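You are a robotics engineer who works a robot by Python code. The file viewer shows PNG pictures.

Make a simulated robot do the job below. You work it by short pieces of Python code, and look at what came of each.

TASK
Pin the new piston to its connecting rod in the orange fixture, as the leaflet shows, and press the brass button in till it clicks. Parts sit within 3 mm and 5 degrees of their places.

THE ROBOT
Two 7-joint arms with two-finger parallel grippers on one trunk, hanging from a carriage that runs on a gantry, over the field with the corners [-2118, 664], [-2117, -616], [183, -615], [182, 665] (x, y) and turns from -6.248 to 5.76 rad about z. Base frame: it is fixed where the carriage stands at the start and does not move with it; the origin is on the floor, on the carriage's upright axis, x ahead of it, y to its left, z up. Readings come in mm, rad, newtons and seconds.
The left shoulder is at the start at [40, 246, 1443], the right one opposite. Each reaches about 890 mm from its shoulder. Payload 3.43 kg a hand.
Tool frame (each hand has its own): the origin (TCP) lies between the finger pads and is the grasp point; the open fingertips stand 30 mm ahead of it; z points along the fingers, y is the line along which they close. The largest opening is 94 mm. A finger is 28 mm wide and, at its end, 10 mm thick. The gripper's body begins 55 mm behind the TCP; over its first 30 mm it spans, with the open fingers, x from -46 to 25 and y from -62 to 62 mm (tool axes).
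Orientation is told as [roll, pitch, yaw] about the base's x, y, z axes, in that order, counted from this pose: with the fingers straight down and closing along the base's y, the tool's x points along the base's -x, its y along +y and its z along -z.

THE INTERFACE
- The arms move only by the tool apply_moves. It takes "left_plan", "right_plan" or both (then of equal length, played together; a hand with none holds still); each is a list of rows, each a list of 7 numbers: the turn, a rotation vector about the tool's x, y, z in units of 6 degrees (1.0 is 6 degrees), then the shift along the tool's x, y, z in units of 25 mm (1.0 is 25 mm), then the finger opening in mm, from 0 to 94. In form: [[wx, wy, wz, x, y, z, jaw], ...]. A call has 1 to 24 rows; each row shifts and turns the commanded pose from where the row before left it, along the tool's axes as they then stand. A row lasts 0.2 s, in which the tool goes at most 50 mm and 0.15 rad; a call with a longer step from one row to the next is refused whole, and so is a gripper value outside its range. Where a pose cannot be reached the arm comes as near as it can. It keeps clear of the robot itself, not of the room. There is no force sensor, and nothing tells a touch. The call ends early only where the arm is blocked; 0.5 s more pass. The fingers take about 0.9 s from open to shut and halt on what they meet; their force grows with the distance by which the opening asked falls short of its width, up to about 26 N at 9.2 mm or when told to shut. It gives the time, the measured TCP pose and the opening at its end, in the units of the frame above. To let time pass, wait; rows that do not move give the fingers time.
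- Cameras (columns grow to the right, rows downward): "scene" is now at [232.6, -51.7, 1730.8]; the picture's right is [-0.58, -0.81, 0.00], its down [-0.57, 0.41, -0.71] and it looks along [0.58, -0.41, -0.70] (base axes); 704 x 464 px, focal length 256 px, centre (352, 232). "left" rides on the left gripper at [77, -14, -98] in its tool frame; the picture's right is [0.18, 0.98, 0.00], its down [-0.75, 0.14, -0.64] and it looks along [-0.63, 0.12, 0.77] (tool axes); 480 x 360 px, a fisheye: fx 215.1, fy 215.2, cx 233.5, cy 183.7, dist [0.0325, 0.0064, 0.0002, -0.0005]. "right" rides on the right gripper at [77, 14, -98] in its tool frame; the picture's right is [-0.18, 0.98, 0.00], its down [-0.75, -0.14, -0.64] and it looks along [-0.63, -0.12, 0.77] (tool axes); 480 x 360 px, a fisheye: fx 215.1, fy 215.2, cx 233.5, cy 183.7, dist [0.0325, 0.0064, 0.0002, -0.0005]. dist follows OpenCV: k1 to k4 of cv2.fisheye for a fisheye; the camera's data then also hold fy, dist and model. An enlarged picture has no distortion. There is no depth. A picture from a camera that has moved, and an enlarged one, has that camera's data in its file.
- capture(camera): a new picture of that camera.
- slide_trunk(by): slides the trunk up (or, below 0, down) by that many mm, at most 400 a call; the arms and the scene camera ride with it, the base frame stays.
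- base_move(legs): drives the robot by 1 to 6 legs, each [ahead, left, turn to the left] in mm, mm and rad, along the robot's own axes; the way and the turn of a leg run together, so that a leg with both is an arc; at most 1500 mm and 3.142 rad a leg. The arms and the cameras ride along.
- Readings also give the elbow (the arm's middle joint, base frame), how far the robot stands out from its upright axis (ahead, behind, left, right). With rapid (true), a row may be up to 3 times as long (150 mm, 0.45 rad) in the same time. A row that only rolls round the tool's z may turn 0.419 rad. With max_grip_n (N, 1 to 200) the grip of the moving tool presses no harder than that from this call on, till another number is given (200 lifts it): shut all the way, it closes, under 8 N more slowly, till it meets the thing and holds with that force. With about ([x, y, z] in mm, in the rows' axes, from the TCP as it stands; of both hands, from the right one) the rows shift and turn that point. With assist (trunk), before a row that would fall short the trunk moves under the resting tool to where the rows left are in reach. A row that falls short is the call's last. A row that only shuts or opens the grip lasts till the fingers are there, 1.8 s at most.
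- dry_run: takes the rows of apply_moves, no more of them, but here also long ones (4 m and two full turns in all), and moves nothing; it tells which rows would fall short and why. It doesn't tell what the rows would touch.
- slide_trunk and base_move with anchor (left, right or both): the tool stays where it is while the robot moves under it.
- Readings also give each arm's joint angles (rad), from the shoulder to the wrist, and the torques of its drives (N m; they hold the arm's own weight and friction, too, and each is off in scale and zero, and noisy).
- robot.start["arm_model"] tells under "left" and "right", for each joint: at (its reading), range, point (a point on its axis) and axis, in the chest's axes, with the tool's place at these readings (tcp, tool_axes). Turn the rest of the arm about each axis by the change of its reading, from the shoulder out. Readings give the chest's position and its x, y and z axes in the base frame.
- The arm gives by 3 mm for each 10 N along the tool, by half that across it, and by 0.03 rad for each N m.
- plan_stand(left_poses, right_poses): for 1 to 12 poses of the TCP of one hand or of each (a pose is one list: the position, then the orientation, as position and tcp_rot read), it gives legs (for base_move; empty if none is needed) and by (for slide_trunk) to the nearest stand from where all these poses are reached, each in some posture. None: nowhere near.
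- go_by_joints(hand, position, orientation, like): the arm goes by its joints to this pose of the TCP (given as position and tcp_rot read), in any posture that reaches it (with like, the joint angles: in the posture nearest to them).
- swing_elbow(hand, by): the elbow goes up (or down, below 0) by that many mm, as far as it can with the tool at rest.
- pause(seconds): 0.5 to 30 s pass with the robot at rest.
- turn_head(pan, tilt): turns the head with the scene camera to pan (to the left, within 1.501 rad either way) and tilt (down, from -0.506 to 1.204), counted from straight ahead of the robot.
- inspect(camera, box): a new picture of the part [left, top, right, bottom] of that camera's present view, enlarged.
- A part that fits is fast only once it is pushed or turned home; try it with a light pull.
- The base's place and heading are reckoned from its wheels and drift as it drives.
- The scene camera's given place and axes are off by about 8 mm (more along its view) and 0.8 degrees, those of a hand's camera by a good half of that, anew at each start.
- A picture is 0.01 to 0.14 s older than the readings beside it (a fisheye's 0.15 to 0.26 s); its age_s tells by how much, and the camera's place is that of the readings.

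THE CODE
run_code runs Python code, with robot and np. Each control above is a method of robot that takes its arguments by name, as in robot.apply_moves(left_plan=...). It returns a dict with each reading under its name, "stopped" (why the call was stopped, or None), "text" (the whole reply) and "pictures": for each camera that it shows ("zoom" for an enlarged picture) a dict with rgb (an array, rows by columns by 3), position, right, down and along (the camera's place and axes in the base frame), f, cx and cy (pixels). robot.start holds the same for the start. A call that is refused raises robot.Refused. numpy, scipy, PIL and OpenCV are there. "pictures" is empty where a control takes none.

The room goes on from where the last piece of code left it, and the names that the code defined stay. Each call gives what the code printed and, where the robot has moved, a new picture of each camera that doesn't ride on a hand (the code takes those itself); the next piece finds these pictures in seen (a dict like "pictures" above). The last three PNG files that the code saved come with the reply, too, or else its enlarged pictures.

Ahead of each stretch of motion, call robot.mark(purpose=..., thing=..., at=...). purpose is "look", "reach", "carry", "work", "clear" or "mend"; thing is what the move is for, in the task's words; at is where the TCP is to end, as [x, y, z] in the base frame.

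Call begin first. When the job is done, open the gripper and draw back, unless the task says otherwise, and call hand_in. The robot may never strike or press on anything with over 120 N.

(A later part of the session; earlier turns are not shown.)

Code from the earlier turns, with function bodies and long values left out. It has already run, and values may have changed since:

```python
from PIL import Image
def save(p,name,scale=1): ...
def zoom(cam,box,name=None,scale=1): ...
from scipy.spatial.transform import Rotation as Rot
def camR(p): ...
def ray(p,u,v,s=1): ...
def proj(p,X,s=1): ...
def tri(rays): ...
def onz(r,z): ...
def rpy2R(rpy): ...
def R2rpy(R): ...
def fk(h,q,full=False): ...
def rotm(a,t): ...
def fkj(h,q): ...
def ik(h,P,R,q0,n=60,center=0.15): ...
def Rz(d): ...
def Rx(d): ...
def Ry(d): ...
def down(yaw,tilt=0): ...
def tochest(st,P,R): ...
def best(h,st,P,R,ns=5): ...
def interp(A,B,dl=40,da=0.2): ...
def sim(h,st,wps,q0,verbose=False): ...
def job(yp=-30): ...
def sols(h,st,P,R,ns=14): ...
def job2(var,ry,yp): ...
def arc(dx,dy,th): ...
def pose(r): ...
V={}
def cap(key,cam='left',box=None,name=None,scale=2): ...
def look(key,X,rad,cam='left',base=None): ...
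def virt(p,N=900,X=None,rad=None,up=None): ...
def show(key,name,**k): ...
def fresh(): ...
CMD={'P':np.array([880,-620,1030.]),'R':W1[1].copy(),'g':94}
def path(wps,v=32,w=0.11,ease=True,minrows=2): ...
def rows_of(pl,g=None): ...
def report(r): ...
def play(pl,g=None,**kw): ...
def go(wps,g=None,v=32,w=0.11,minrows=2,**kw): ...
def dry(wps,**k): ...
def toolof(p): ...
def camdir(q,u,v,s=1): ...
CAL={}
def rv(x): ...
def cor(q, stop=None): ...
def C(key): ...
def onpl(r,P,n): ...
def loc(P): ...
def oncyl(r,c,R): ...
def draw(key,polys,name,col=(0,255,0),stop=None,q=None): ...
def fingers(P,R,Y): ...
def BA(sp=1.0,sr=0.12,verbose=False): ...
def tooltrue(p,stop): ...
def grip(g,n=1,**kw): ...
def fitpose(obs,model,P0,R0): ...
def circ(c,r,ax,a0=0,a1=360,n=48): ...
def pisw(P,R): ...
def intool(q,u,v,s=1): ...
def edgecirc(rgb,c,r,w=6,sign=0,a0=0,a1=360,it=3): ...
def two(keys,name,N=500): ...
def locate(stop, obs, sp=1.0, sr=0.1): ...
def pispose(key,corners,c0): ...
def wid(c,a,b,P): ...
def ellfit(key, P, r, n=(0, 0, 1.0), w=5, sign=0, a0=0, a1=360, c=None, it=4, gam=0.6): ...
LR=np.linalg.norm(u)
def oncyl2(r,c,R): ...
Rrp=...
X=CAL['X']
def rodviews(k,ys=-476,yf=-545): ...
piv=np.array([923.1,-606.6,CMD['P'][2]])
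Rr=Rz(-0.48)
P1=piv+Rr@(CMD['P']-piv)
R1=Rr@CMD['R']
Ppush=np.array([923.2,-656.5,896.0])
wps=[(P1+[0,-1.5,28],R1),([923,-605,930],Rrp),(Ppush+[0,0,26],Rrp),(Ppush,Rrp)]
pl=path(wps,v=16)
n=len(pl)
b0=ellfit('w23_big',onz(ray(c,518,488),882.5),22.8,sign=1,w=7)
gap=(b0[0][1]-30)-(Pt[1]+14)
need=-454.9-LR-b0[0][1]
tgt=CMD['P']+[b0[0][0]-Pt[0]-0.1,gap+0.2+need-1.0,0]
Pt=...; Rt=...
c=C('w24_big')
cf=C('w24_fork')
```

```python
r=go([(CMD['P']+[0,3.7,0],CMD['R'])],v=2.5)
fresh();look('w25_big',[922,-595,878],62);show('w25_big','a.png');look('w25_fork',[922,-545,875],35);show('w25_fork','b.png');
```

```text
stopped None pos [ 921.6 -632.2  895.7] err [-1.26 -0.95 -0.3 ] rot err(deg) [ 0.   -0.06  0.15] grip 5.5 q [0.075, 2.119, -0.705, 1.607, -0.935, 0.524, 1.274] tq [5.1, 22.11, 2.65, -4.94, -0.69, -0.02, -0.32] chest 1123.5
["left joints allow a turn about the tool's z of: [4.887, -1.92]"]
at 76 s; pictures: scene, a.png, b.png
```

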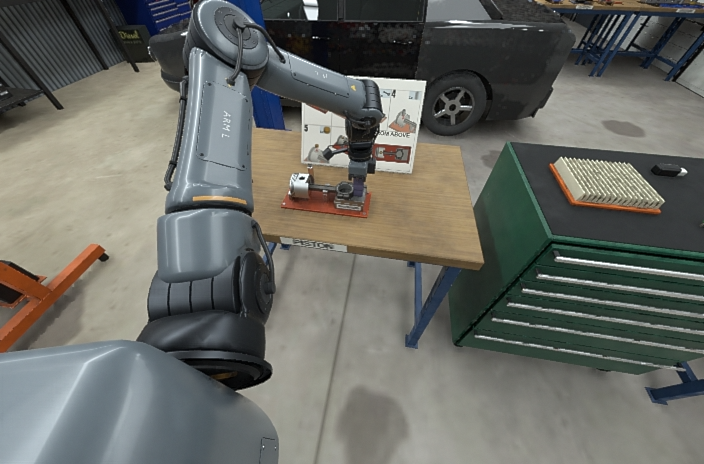

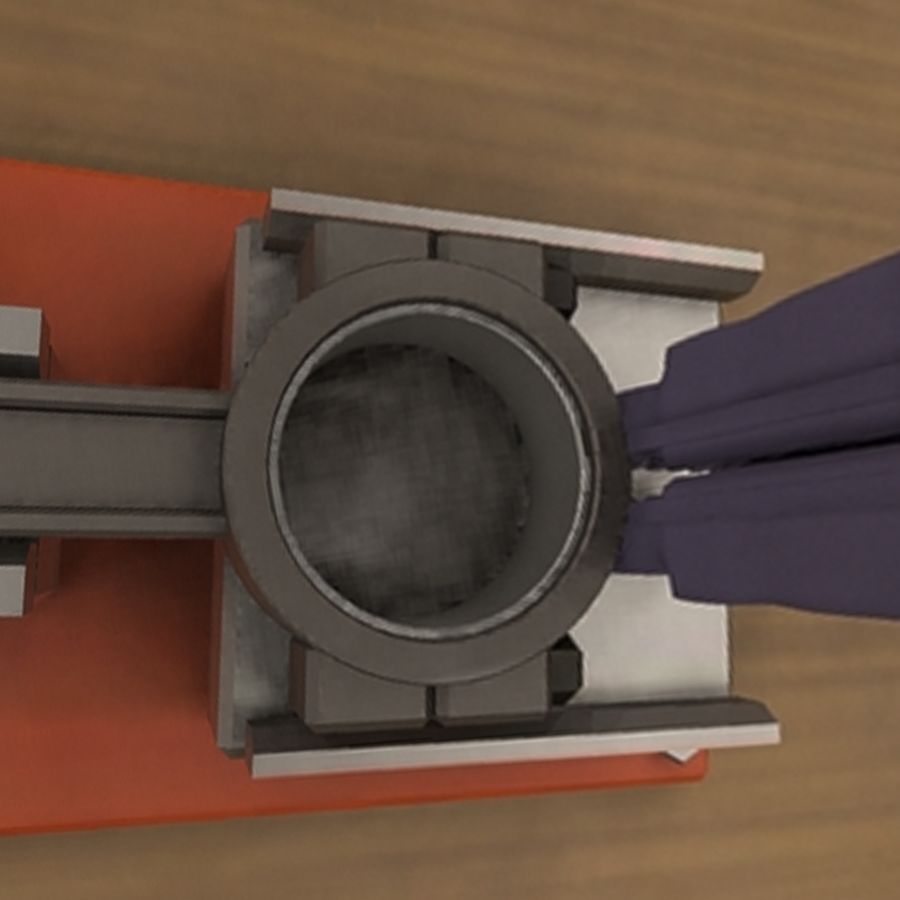

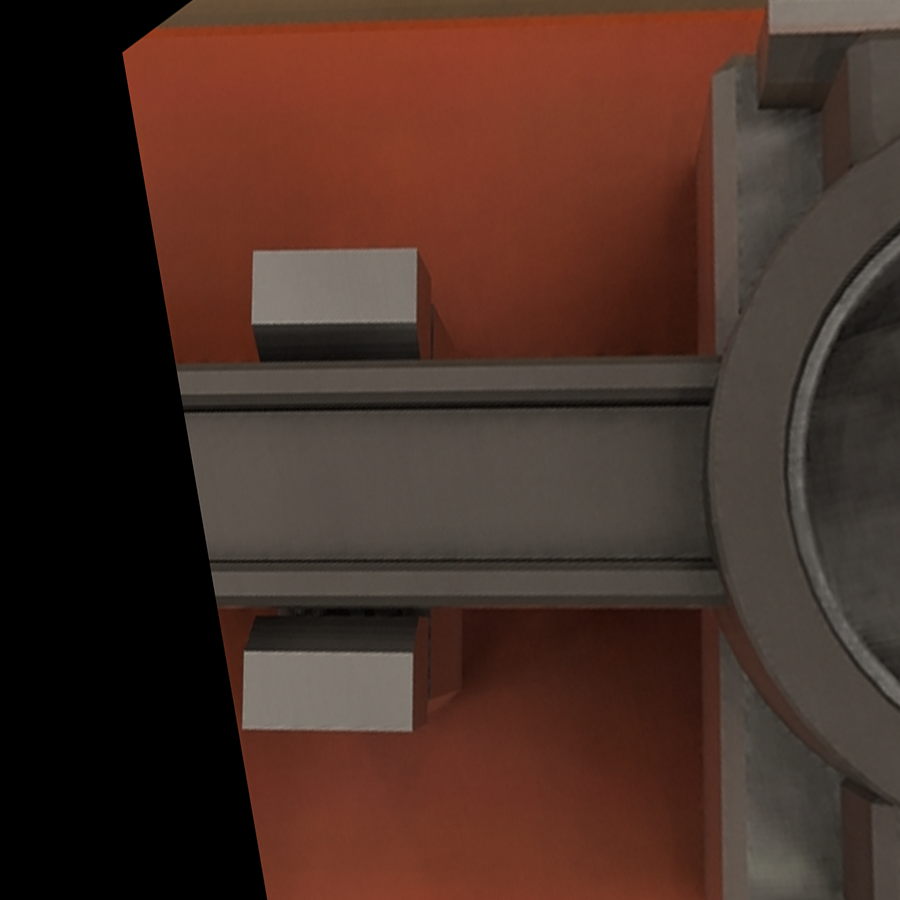

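```python
Pt,Rt=locate('w25',{'w25_big':dict(rFoL=(272,188),rFiL=(271,209),rNiL=(253,755),rNoL=(252,777),rFoR=(763,253),rNoR=(779,742)),'w25_fork':dict(fFoL=(253,251),fFoR=(417,248),fFiL=(252,324),fFiR=(416,322),fNiR=(413,651),fNoR=(412,731),fNiL=(244,651),fNoL=(242,729))})
cf=C('w25_fork');f=onz(ray(cf,708,480),882.3);print('ring front',f,'eye y',f[1]-30+LR)
if abs(f[1]-30+LR+454.9)<1.0:
    robot.mark(purpose='reach',thing='piston pin',at=[1033.6,-445.5,885])
    wps=[(CMD['P']+[0,-3,10],Rrp),(CMD['P']+[0,0,34],Rrp),([932,-535,945],Rrp)]
    pl=path(wps,v=20);r=play(pl,[6,6]+[44]*(len(pl)-2))
    fresh();look('w26_bore',[922,-455,895],26);q=show('w26_bore','a.png');Image.fromarray(np.clip((q['rgb']/255.)**0.6*255,0,255).astype(np.uint8)).save('a.png')
    look('w26_fork',[922,-545,872],55);show('w26_fork','b.png');look('w26_pin',X['pin'],25);look('w26_b',X['boltFL'],25);two(['w26_pin','w26_b'],'c.png')
```

```text
locate w25 [ 0.01  0.07 -0.05  0.72 -0.43  0.83] resid(sigma) [0.77 1.23 0.51 0.27 1.63 0.15 0.5  0.67 0.42 0.87 0.55 0.28 0.44 0.32]
ring front [ 922.42 -560.47  882.3 ] eye y -454.31372388534436
stopped None pos [ 933.5 -535.2  945. ] err [ 1.5 -0.2  0. ] rot err(deg) [-0.06 -0.17 -0.02] grip 43.7 q [0.281, 2.276, -1.002, 1.621, -0.899, 0.642, 1.103] tq [0.57, 20.6, 3.79, -5.8, -0.09, -0.03, -0.31] chest 1125.0
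["left joints allow a turn about the tool's z of: [4.887, -2.094]"]
at 78 s; pictures: scene, a.png, b.png, c.png
```

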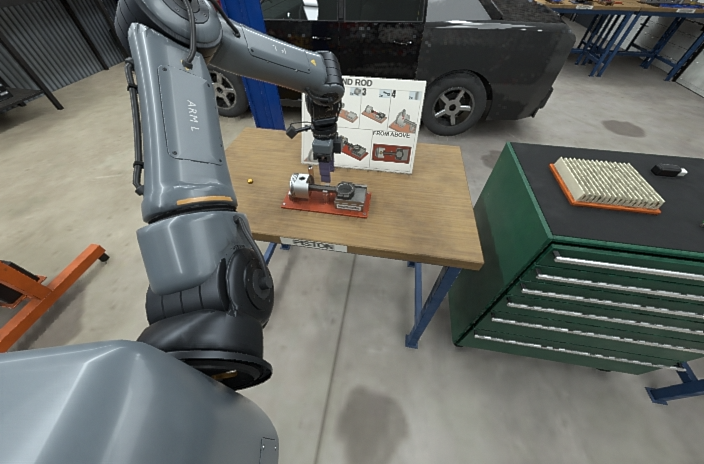

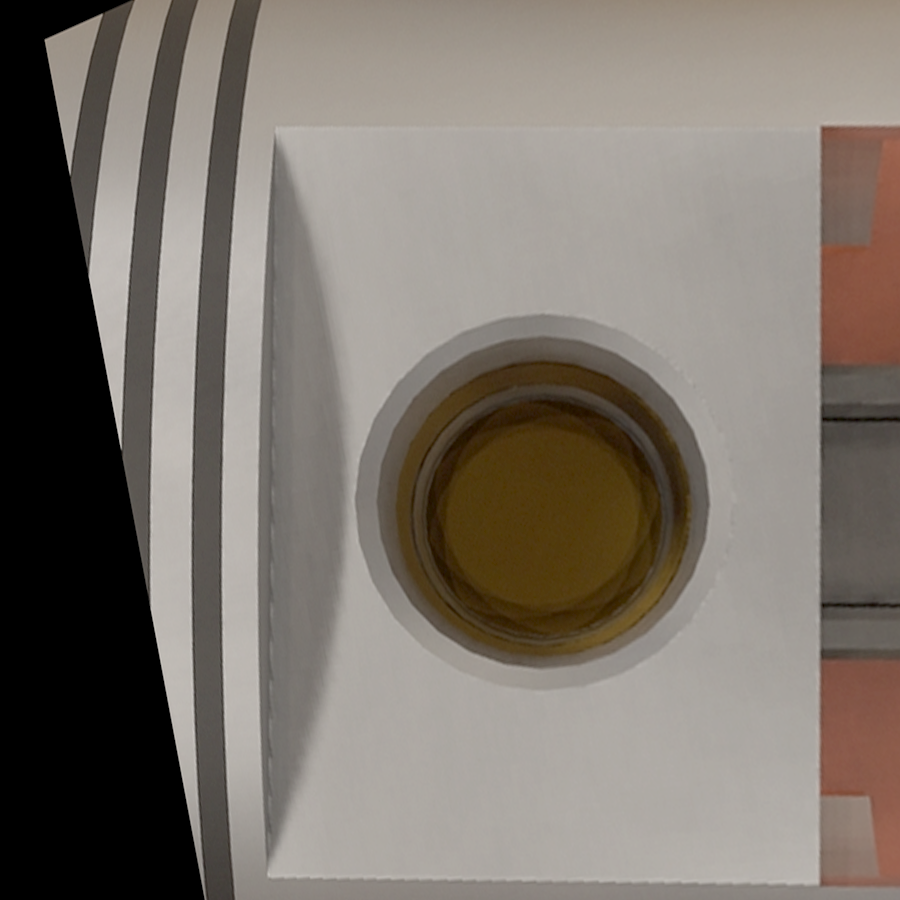

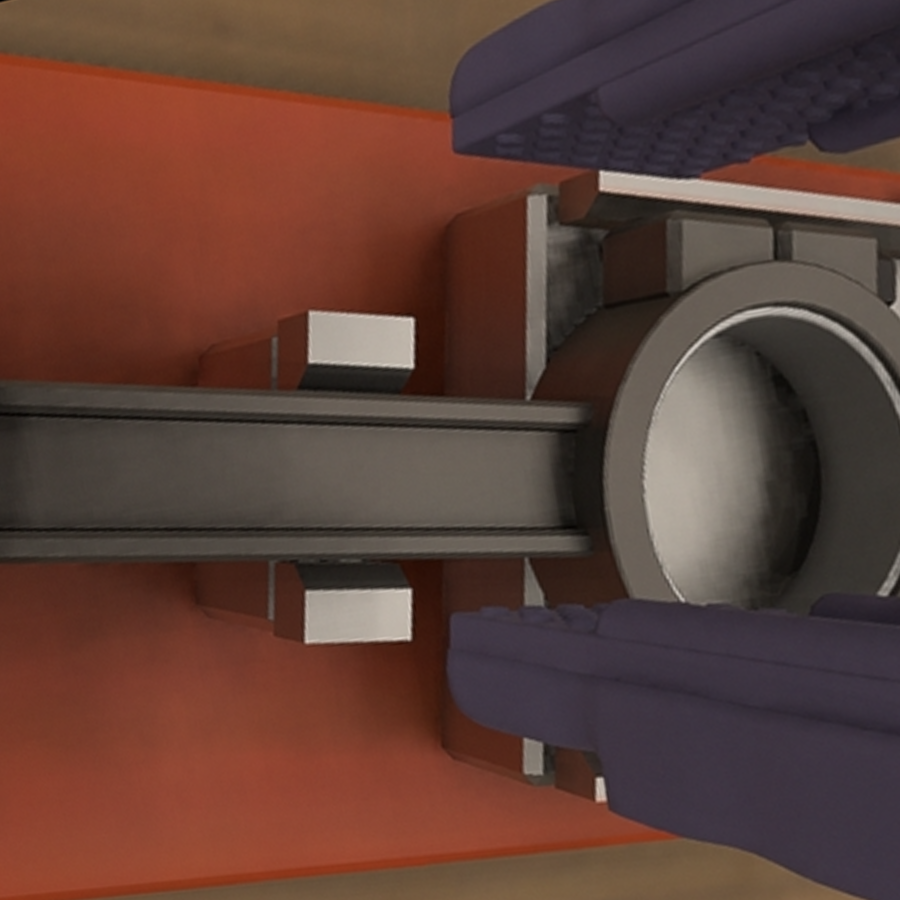

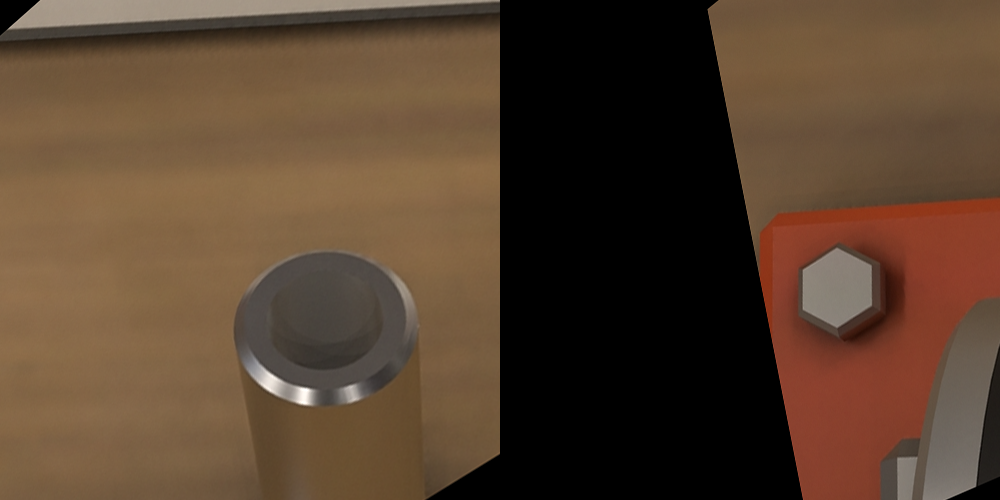

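```python
Pt,Rt=locate('w26',{'w26_fork':dict(fFoL=(308,311),fFoR=(414,317),fFiL=(307,364),fFiR=(414,369),fNiL=(305,588),fNiR=(411,588),fNoL=(304,642),fNoR=(411,640),rFoL=(599,170),rFiL=(599,193)),'w26_pin':dict(pin=(326,320)),'w26_b':dict(boltFL=(337,288))})
print(Pt,CMD['P'],Rot.from_matrix(Rt@CMD['R'].T).as_rotvec(degrees=True))
c=C('w26_bore');bt=ellfit('w26_bore',onz(ray(c,544,502),902.8),11.0,w=6);print('bore',bt,ellfit('w26_bore',onz(ray(c,544,502),901.5),9.75,w=6),'eye bottom',ellfit('w26_bore',onz(ray(c,543,515),861),9.8,w=5))
BORE=bt[0].copy()
FC={'qFflat':onz(ray(c,820,127),902.8),'qNflat':onz(ray(c,819,885),902.8),'qFlo':onz(ray(c,276,127),902.8),'qNlo':onz(ray(c,268,877),902.8),'qbore':BORE};print(FC)
CAL['X'].update(FC)
Ppin=X['pin']+[0,0,15.5]
r=go([([990,-470,945],Rrp),(Ppin+[0,0,32],Rrp)],v=28)
fresh();look('w27_pin',X['pin']+[0,0,-12],42);show('w27_pin','a.png');look('s27_f',X['pin'],60,'scene');show('s27_f','b.png')
look('w27_pis',BORE,40);show('w27_pis','c.png');
```

```text
locate w26 [ 0.01  0.09 -0.06  1.2  -0.17 -1.08] resid(sigma) [0.26 0.81 0.83 0.09 0.72 0.39 0.59 0.33 0.81 0.86 0.1  0.35]
[ 931.39 -535.89  945.42] [ 932. -535.  945.] [-0.13 -0.08  0.1 ]
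bore (array([ 922.13, -454.83,  902.8 ]), np.float64(10.95), 0.015) (array([ 922.13, -454.81,  901.5 ]), np.float64(9.74), 0.015) eye bottom (array([ 922.31, -454.76,  861.  ]), np.float64(9.6), 0.058)
{'qFflat': array([ 944.18, -470.78,  902.8 ]), 'qNflat': array([ 900.17, -470.99,  902.8 ]), 'qFlo': array([ 943.99, -438.89,  902.8 ]), 'qNlo': array([ 900.09, -439.09,  902.8 ]), 'qbore': array([ 922.13, -454.83,  902.8 ])}
stopped None pos [1034.2 -445.6  916.8] err [0.6  0.04 0.32] rot err(deg) [ 0.   -0.06 -0.02] grip 43.7 q [0.049, 2.047, -1.096, 1.045, -0.801, 0.895, 0.843] tq [1.44, 26.44, 0.35, -7.51, -0.27, -0.08, -0.27] chest 1125.0
["left joints allow a turn about the tool's z of: [5.411, -2.618]"]
at 80 s; pictures: scene, a.png, b.png, c.png
```

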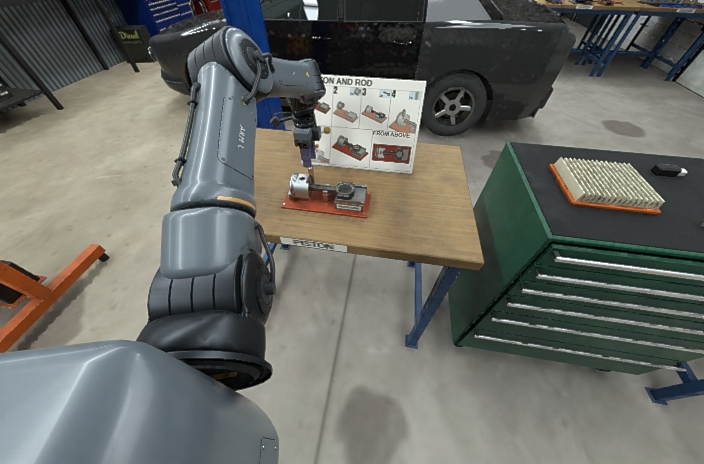

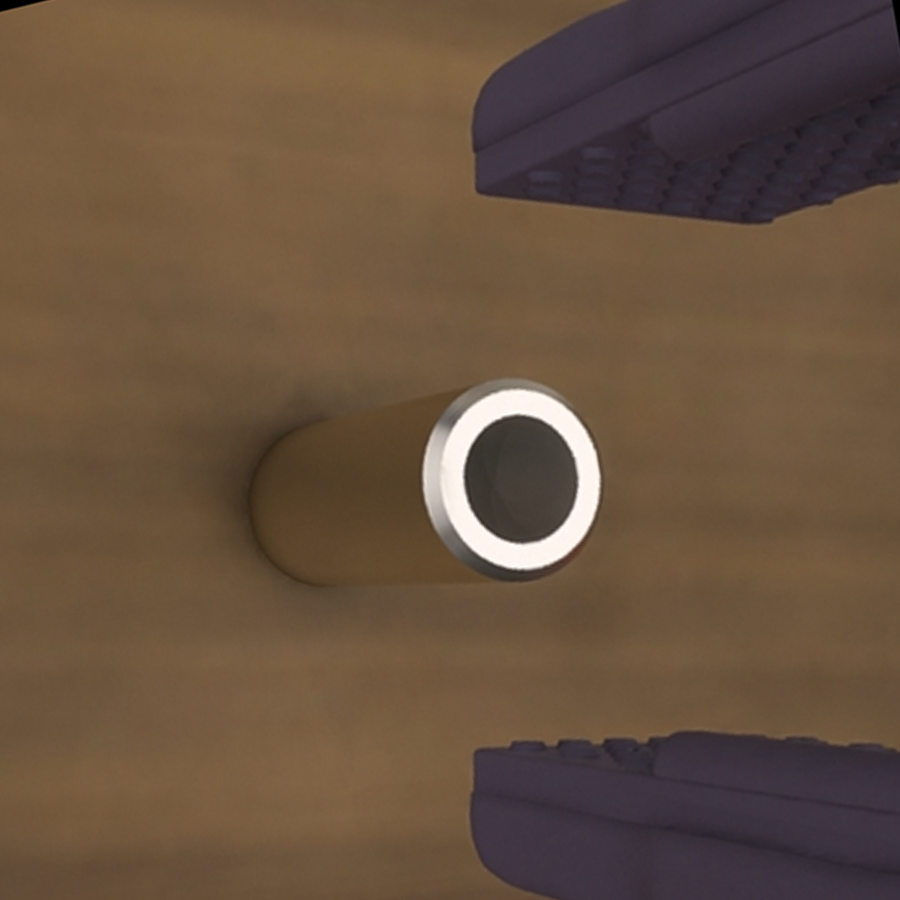

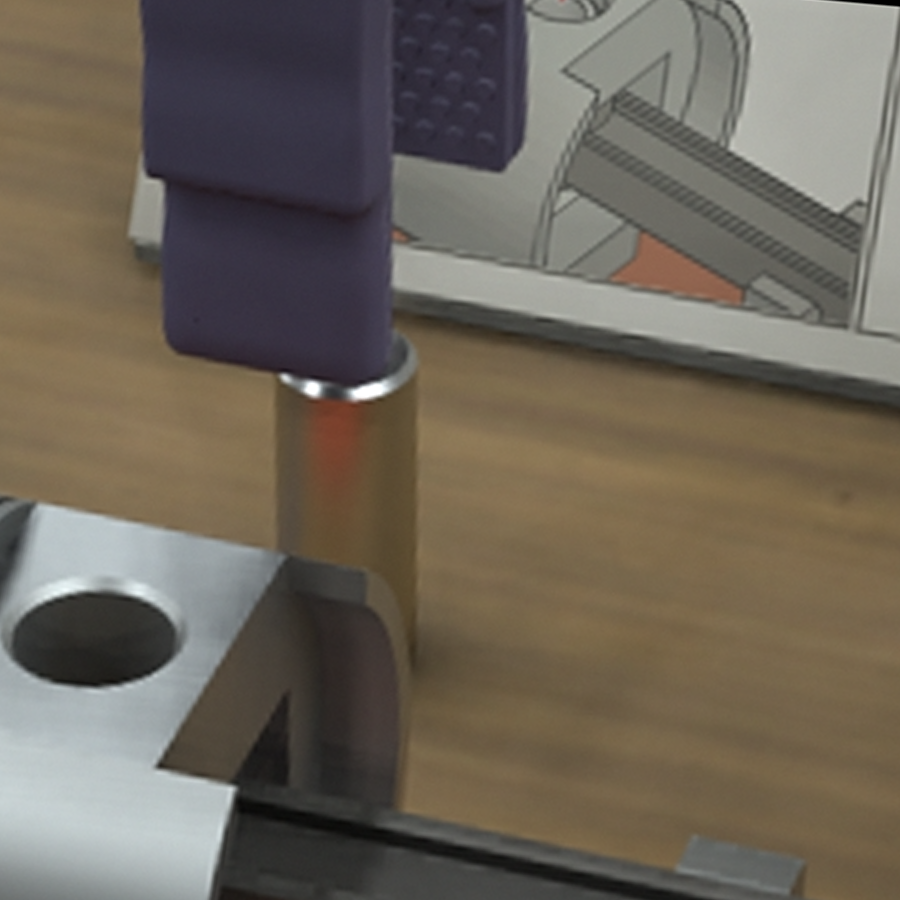

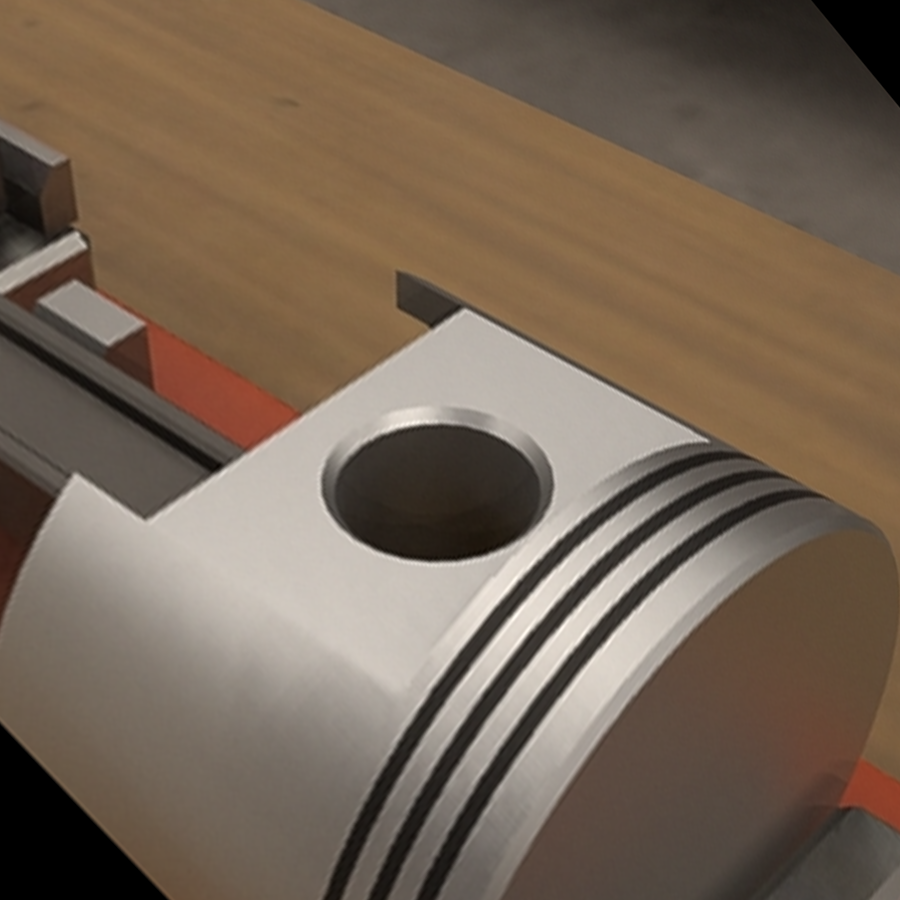

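```python
Pt,Rt=locate('w27',{'w27_pin':dict(pin=(521,479)),'w27_pis':dict(qbore=(437,484),qFflat=(147,520),qNflat=(465,308),qNlo=(708,440),fNoL=(145,324),fNoR=(74,280),fNiL=(108,346),fNiR=(38,300))})
print(Pt,CMD['P'],Rot.from_matrix(Rt@CMD['R'].T).as_rotvec(degrees=True))
pr=ellfit('w27_pin',X['pin'],5.6,sign=1,w=6);print(pr)
Ppin=np.array([pr[0][0],pr[0][1]-2.0,X['pin'][2]+15.5])-(Pt-CMD['P'])*[1,1,0.5]
r=go([(Ppin+[0,0,15],Rrp),(Ppin,Rrp)],g=32,v=12)
r=grip(0)
fresh();look('w28_pin',X['pin']+[0,0,-22],38);show('w28_pin','a.png')
look('w28_pis',BORE,40);show('w28_pis','b.png');
```

```text
locate w27 [-0.03 -0.   -0.    0.31 -0.84 -0.74] resid(sigma) [0.6  0.82 0.89 0.03 2.2  0.48 0.63 0.53 1.17]
[1033.09 -445.45  916.91] [1033.6  -445.64  916.48] [-0.05 -0.04  0.03]
(array([1033.74, -445.6 ,  868.98]), np.float64(5.94), 0.023)
stopped None pos [1033.8 -447.2  885.1] err [-0.44  0.6   0.84] rot err(deg) [ 0.   -0.06 -0.02] grip 31.7 q [0.059, 1.988, -1.096, 1.037, -0.784, 0.845, 0.853] tq [0.99, 26.05, 1.4, -7.1, -0.2, -0.06, -0.24] chest 1125.0
["left joints allow a turn about the tool's z of: [5.585, -2.618]"]
stopped None pos [1033.8 -447.5  883.9] err [-0.44  0.3  -0.36] rot err(deg) [ 0.   -0.06 -0.02] grip 17.8 q [0.066, 1.99, -1.1, 1.044, -0.784, 0.841, 0.855] tq [0.49, 25.95, 0.69, -7.51, -0.19, 0.0, -0.24] chest 1125.0
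["left joints allow a turn about the tool's z of: [5.585, -2.618]"]
at 82 s; pictures: scene, a.png, b.png
```

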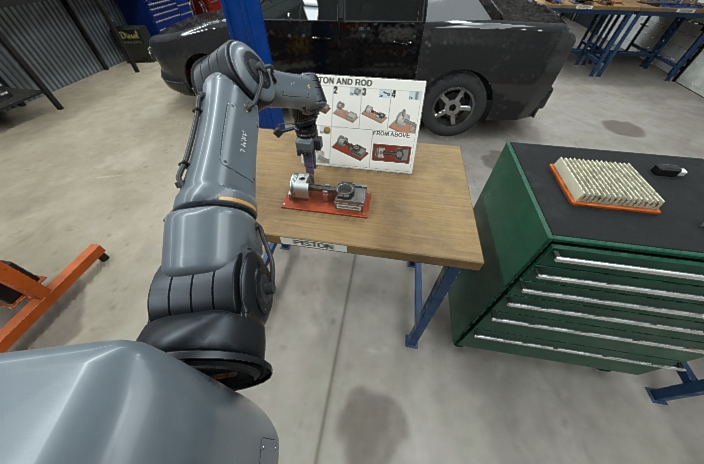

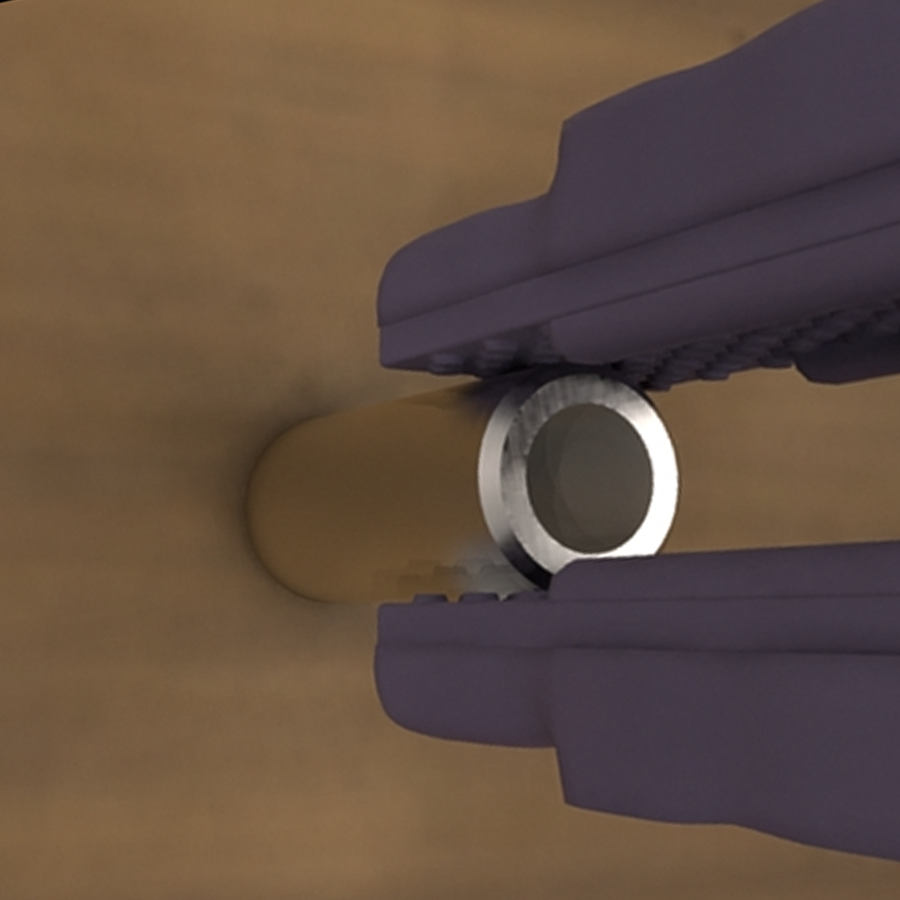

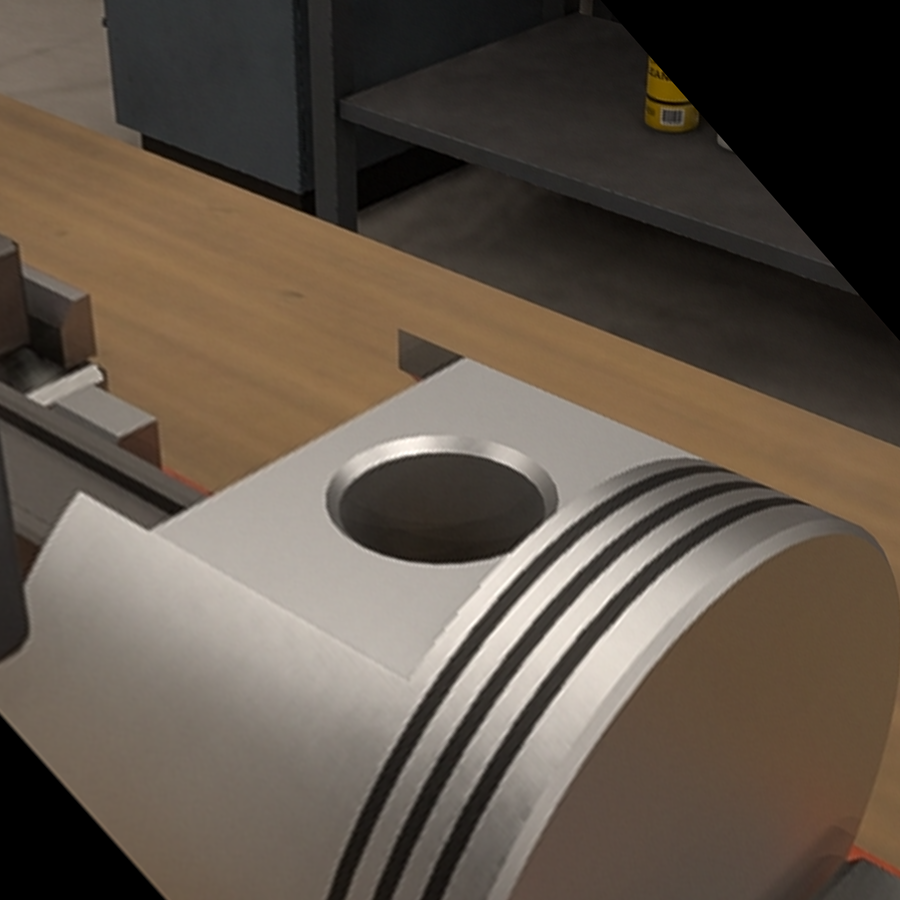

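```python
Pt,Rt=locate('w28',{'w28_pin':dict(pin=(590,479)),'w28_pis':dict(qbore=(442,499),qFflat=(153,532),qNflat=(466,358),qFlo=(409,679),fNoL=(157,419),fNiL=(117,439))})
top=ellfit('w28_pin',X['pin'],5.9,sign=1,w=6);print(top)
bot=ellfit('w28_pin',[top[0][0],top[0][1],820.3],9.4,w=6,a0=20,a1=160);print(bot)
print(Pt,CMD['P'])
pt_t=Rt.T@(top[0]-Pt);pb_t=Rt.T@(np.array([top[0][0],top[0][1],818.9])-Pt);print(pt_t,pb_t)
Pin=BORE-Rrp@pb_t;print(Pin)
robot.mark(purpose='carry',thing='piston pin',at=[float(a) for a in Pin-[0,0,34]])
wps=[(CMD['P']+[0,0,55],Rrp),([1000,-450,988],Rrp),(Pin+[12,0,22],Rrp),(Pin+[0,0,6],Rrp)]
r=go(wps,v=24)
fresh();look('w29_pin',BORE+[0,0,24],42);show('w29_pin','a.png');look('s29_f',BORE+[0,0,20],55,'scene');show('s29_f','b.png')
look('w29_b1',X['boltFL'],20);look('w29_b2',X['boltNL'],20);look('w29_btn',X['btn'],25);two(['w29_b1','w29_b2','w29_btn'],'c.png')
```

```text
locate w28 [ 0.   -0.05  0.03  0.63 -0.5  -0.36] resid(sigma) [0.14 0.8  1.01 0.04 1.23 0.18 1.22]
(array([1033.67, -445.64,  868.98]), np.float64(5.97), 0.021)
(array([1033.69, -446.22,  820.3 ]), np.float64(9.72), 0.063)
[1033.73 -447.75  884.27] [1034.24 -447.8   884.26]
[ 2.15 -0.06 15.29] [ 2.28 -0.12 65.36]
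[ 922.26 -457.11  968.16]
stopped None pos [ 922.6 -457.5  973.9] err [ 0.34 -0.39 -0.26] rot err(deg) [ 0.   -0.06 -0.02] grip 17.8 q [0.386, 2.396, -1.187, 1.634, -0.878, 0.71, 0.963] tq [-2.36, 20.19, 3.91, -6.31, -0.16, 0.04, -0.32] chest 1124.9
["left joints allow a turn about the tool's z of: [5.061, -2.269]"]
Traceback (most recent call last):
  File "code73", line 12, in <module>
    look('w29_b1',X['boltFL'],20);look('w29_b2',X['boltNL'],20);look('w29_btn',X['btn'],25);two(['w29_b1','w29_b2','w29_btn'],'c.png')
                                                                ~~~~^^^^^^^^^^^^^^^^^^^^^^^
  File "code19", line 10, in look
    p=cap(key,cam,box); p['tool']=pose(LAST['r']); p['X']=X; p['rad']=rad
  File "code18", line 11, in cap
    r=robot.inspect(camera=cam,box=box) if box else robot.capture(camera=cam)
      ~~~~~~~~~~~~~^^^^^^^^^^^^^^^^^^^^
Refused: -49 is not a number from 0 to 360
at 84 s; pictures: scene, a.png, b.png
```

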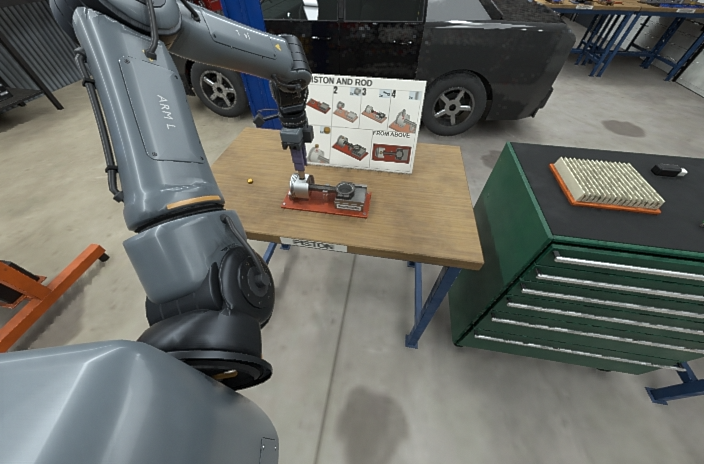

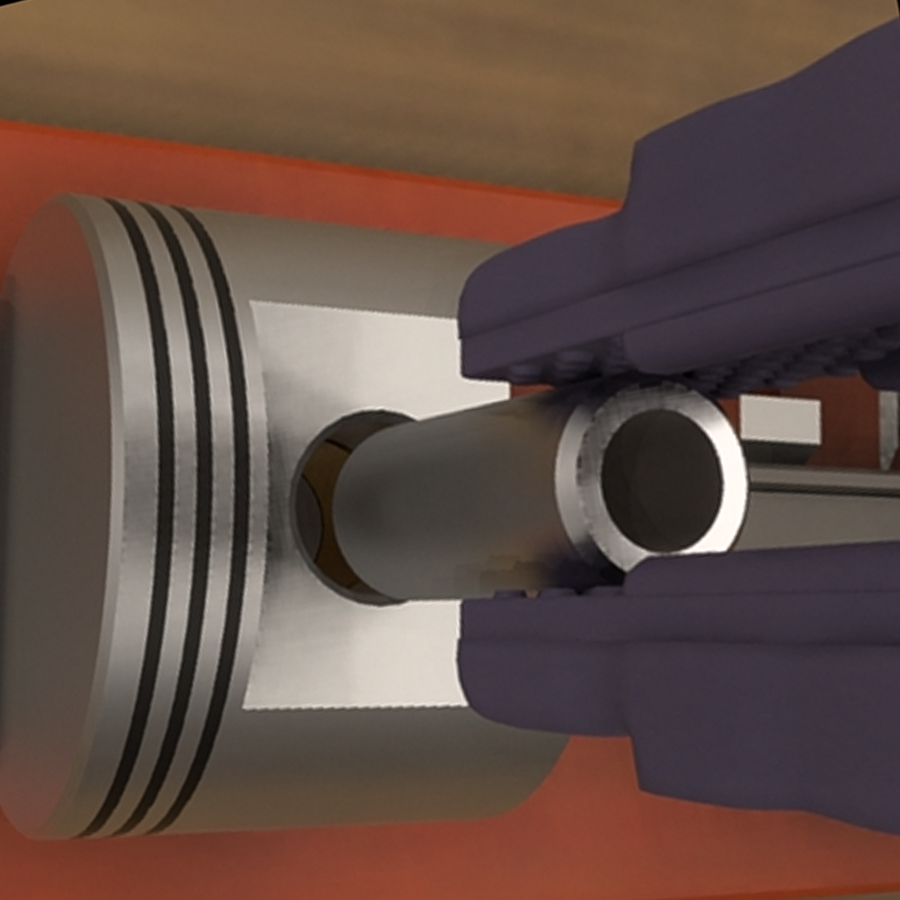

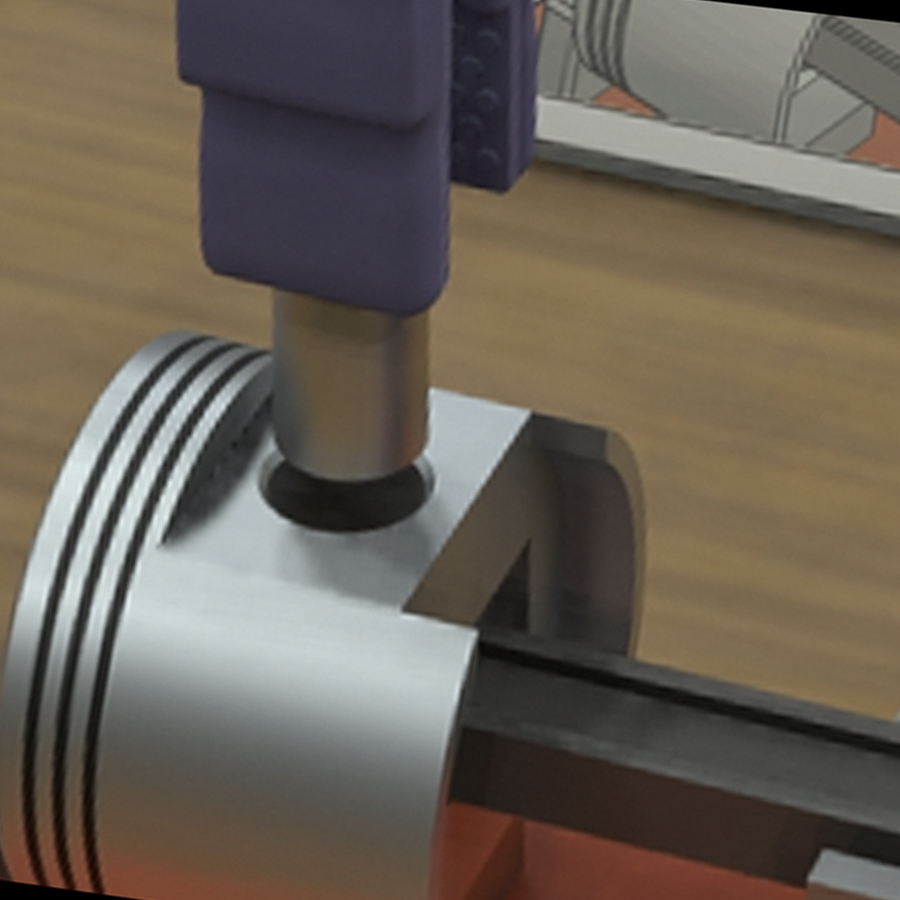

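```python
two(['w29_b1','w29_b2'],'a.png')
Pt,Rt=locate('w29',{'w29_pin':dict(qFlo=(249,300),qNlo=(244,708),fFoL=(741,395),fFoR=(820,400),fFiL=(741,438),fFiR=(820,443))})
c=C('w29_pin')
print(Pt,CMD['P'],'pred top',Pt+Rt@pt_t,'pred bottom',Pt+Rt@pb_t)
zt=(Pt+Rt@pt_t)[2]
print('top',ellfit('w29_pin',Pt+Rt@pt_t,5.9,sign=1,w=6))
print('bot',ellfit('w29_pin',Pt+Rt@pb_t+[0,0,1.4],9.4,w=5,a0=20,a1=160))
print('bore',ellfit('w29_pin',BORE,10.95,w=5,a0=0,a1=180),BORE)
locate('s29',{'s29_f':dict(qFflat=(531,411),qNflat=(401,611),qNlo=(162,546),qbore=(347,478))},sp=2,sr=0.2)
cs=C('s29_f');nx=np.array([1.,0,0])
print('pin axis by head cam',onpl(ray(cs,(275+427)/2,430),BORE,nx),onpl(ray(cs,(273+430)/2,318),BORE,nx))
print('bottom front',oncyl(ray(cs,351,480),BORE,9.4))
```

```text
locate w29 [ 0.04 -0.    0.04  0.81 -1.95 -1.16] resid(sigma) [0.3  0.93 0.3  0.32 0.41 0.67]
[ 920.93 -457.81  974.19] [ 922.26 -457.11  974.16] pred top [ 920.88 -455.66  958.9 ] pred bottom [ 920.88 -455.55  908.82]
top (array([ 920.95, -455.7 ,  958.9 ]), np.float64(5.95), 0.021)
bot (array([ 921.11, -455.47,  910.22]), np.float64(9.53), 0.021)
bore (array([ 922.01, -454.74,  902.8 ]), np.float64(10.87), 0.029) [ 922.13 -454.83  902.8 ]
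locate s29 [-0.    0.   -0.02 -0.01  0.09 -0.16] resid(sigma) [0.44 0.37 0.87 0.09]
pin axis by head cam [ 922.13 -455.34  910.3 ] [ 922.13 -455.49  927.16]
bottom front [ 913.63 -458.84  909.5 ]
at 84 s; pictures: a.png
```

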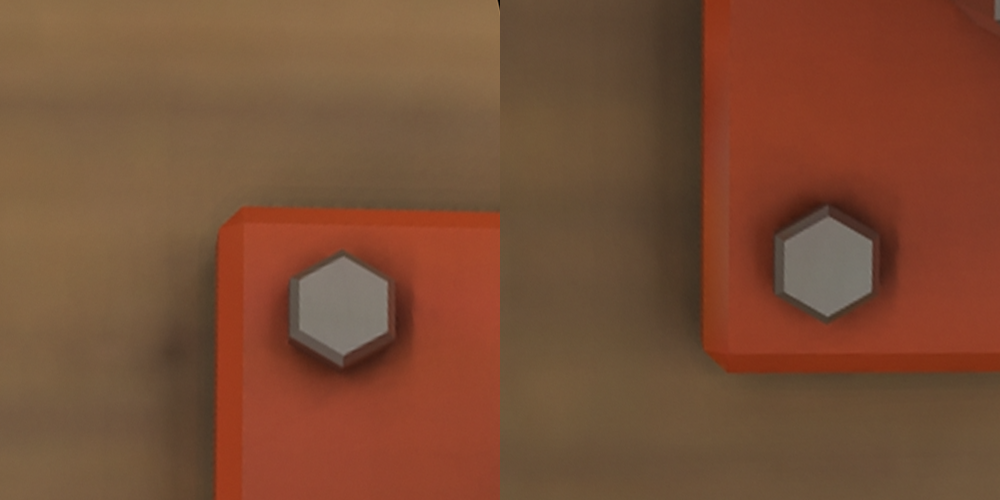

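```python
P0=CMD['P']+[1.0,0.75,0]
r=go([(P0+[0,0,-3],Rrp),(P0+[0,0,-15],Rrp)],v=4)
ok=r['left_position'][2]-CMD['P'][2]<2.5
if ok:
    r=go([(P0+[0,0,-39.6],Rrp)],v=4)
fresh();look('w30_pin',BORE+[0,0,5],36);show('w30_pin','a.png');look('s30_f',BORE+[0,0,5],55,'scene');show('s30_f','b.png');
```

```text
stopped None pos [ 922.8 -456.5  960.9] err [-0.46 -0.14  1.74] rot err(deg) [ 0.   -0.06 -0.02] grip 17.8 q [0.398, 2.372, -1.206, 1.637, -0.866, 0.682, 0.969] tq [-1.95, 20.22, 3.55, -6.04, -0.15, -0.08, -0.25] chest 1124.8
["left joints allow a turn about the tool's z of: [5.061, -2.269]"]
stopped None pos [ 923.5 -455.9  935.9] err [0.24 0.46 1.34] rot err(deg) [ 0.   -0.06 -0.02] grip 17.8 q [0.419, 2.332, -1.237, 1.642, -0.843, 0.635, 0.983] tq [-1.49, 20.73, 3.37, -6.02, -0.1, -0.05, -0.16] chest 1124.9
["left joints allow a turn about the tool's z of: [5.061, -2.269]"]
at 88 s; pictures: scene, a.png, b.png
```

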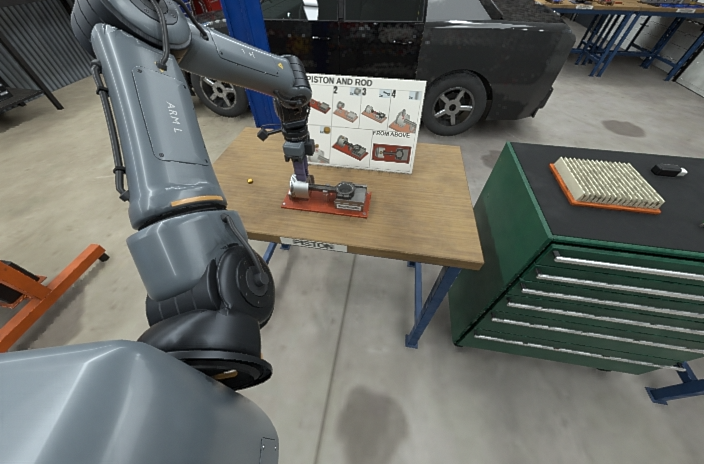

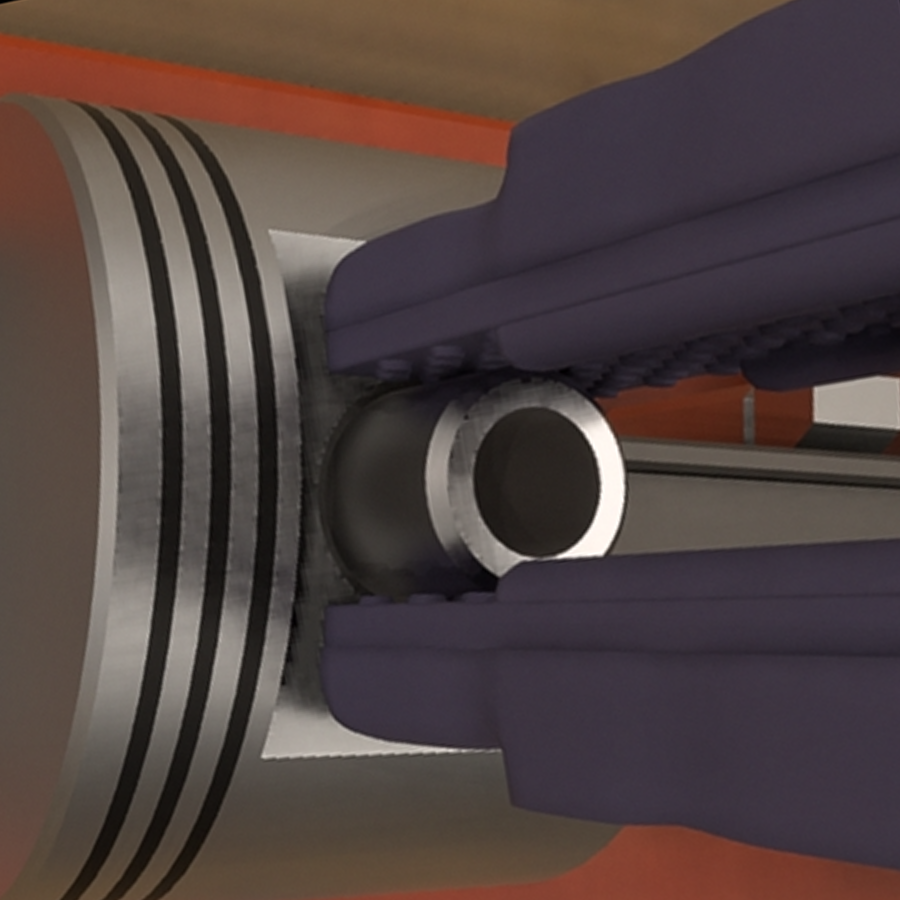

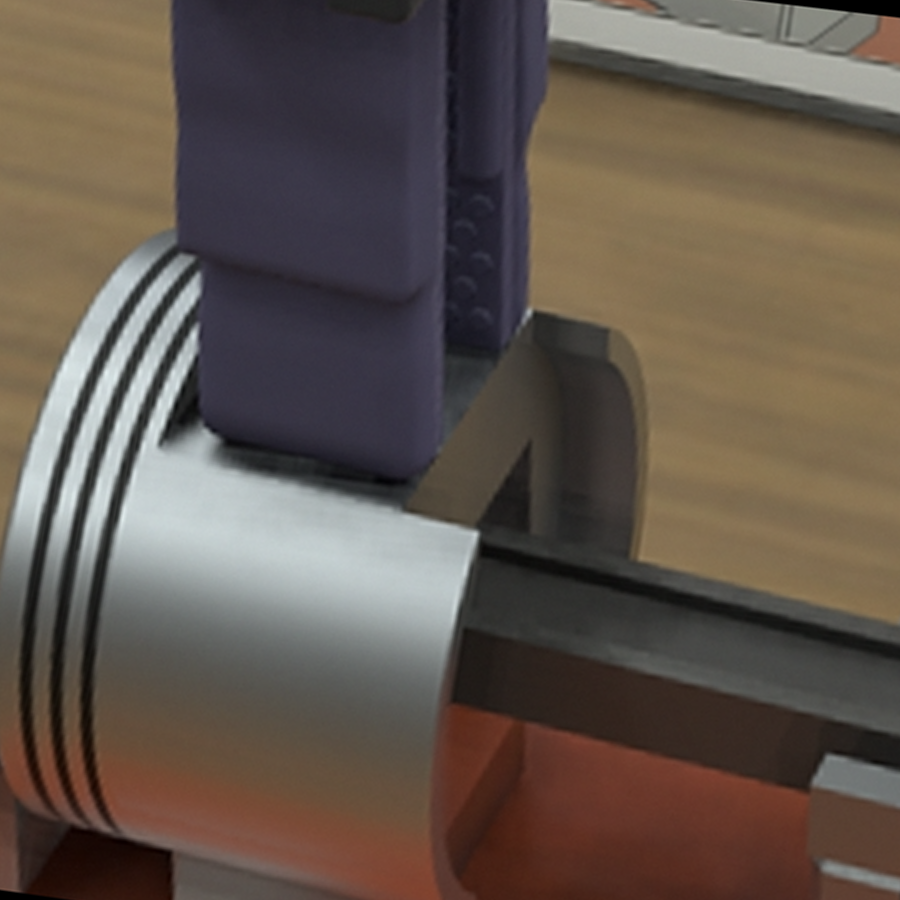

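```python
robot.mark(purpose='clear',thing='piston pin',at=[923,-456,960])
r=grip(34)
fresh();look('w31_pin',BORE+[0,0,0],30);q=show('w31_pin','a.png');Image.fromarray(np.clip((q['rgb']/255.)**0.6*255,0,255).astype(np.uint8)).save('a.png')
```

```text
stopped None pos [ 923.5 -455.8  935.9] err [0.24 0.56 1.34] rot err(deg) [ 0.   -0.06 -0.02] grip 33.9 q [0.421, 2.332, -1.237, 1.642, -0.843, 0.634, 0.983] tq [-2.2, 20.22, 3.43, -5.5, -0.22, 0.07, -0.24] chest 1124.9
["left joints allow a turn about the tool's z of: [5.061, -2.269]"]
at 89 s; pictures: scene, a.png
```

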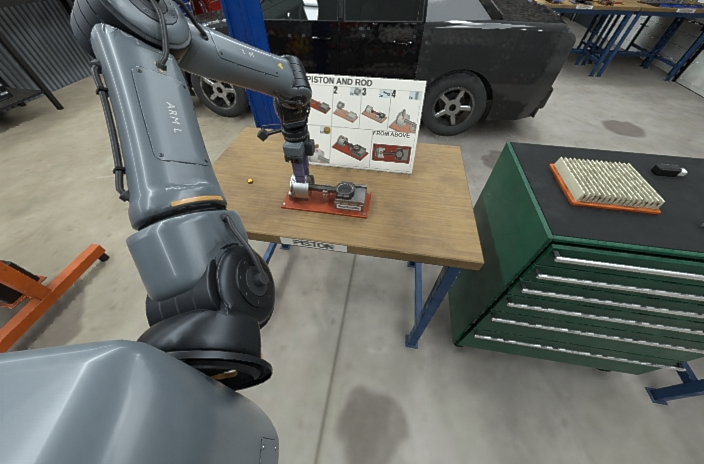

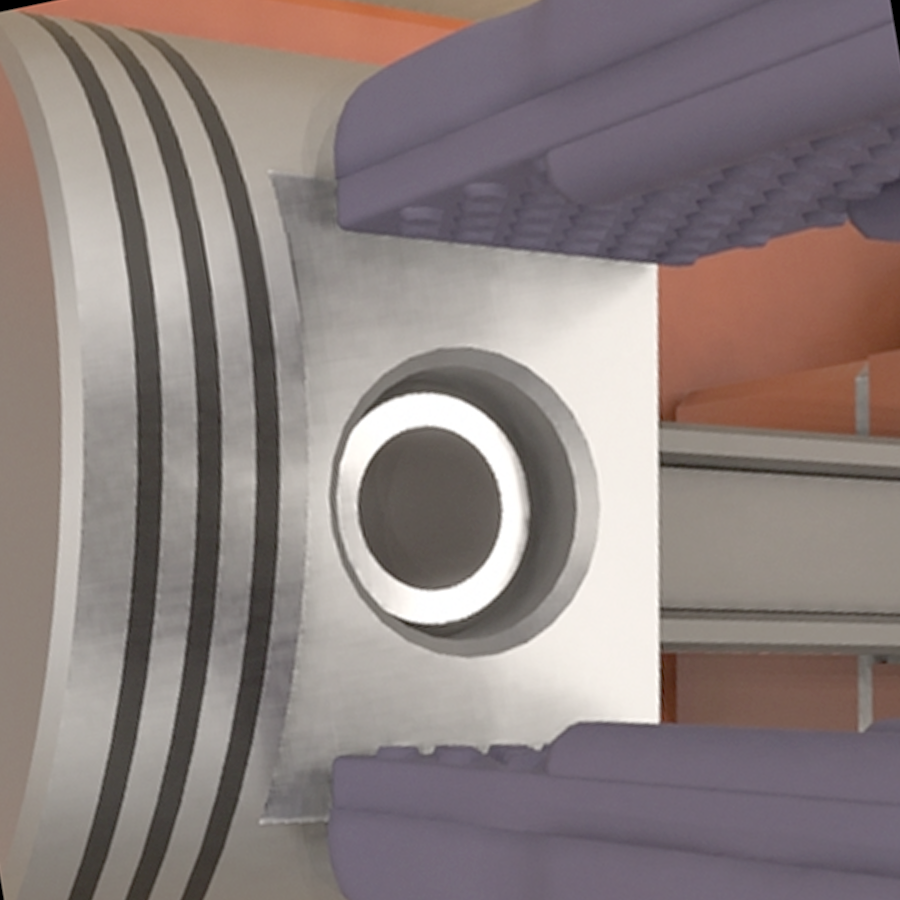

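```python
Pt,Rt=locate('w31',{'w31_pin':dict(qFlo=(271,171),qNlo=(260,823),qbore=(469,503))})
c=C('w31_pin');print('bore',ellfit('w31_pin',BORE,10.95,w=5))
for z in (895,896,897,898): print(ellfit('w31_pin',onz(ray(c,430,508),z),5.9,sign=1,w=5))
Pb=np.array([X['btn'][0],X['btn'][1]-2.5,852.8])
robot.mark(purpose='reach',thing='brass button',at=[float(a) for a in Pb])
wps=[(CMD['P']+[0,0,22],Rrp),([940,-385,962],Rrp),(Pb+[-2,-12,62],Rrp),(Pb+[0,0,28],Rrp)]
dry(wps+[(Pb,Rrp)],v=28)
r=go(wps,v=28)
fresh();look('w32_btn',X['btn']+[0,0,0],30);show('w32_btn','a.png');save(V['_left'],'b.png',2)
look('s32_f',X['btn']+[0,0,15],55,'scene');show('s32_f','c.png');
```

```text
locate w31 [ 0.03  0.01 -0.01  0.22 -1.46 -0.16] resid(sigma) [0.54 0.07 0.28]
bore (array([ 922.22, -454.74,  902.8 ]), np.float64(10.95), 0.018)
(array([ 922.27, -455.94,  895.  ]), np.float64(6.06), 0.019)
(array([ 922.18, -455.4 ,  896.  ]), np.float64(6.02), 0.018)
(array([ 922.1 , -454.85,  897.  ]), np.float64(5.98), 0.016)
(array([ 922.01, -454.31,  898.  ]), np.float64(5.93), 0.018)
13 every row is in reach
stopped None pos [ 970.8 -241.4  880.7] err [-0.82 -1.4  -0.1 ] rot err(deg) [-0.06 -0.06 -0.02] grip 33.9 q [0.623, 2.112, -1.847, 1.045, -0.634, 0.892, 0.613] tq [-7.2, 22.1, 0.67, -7.4, -0.19, -0.09, -0.26] chest 1124.9
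["left joints allow a turn about the tool's z of: [5.236, -2.967]"]
at 91 s; pictures: scene, a.png, b.png, c.png
```

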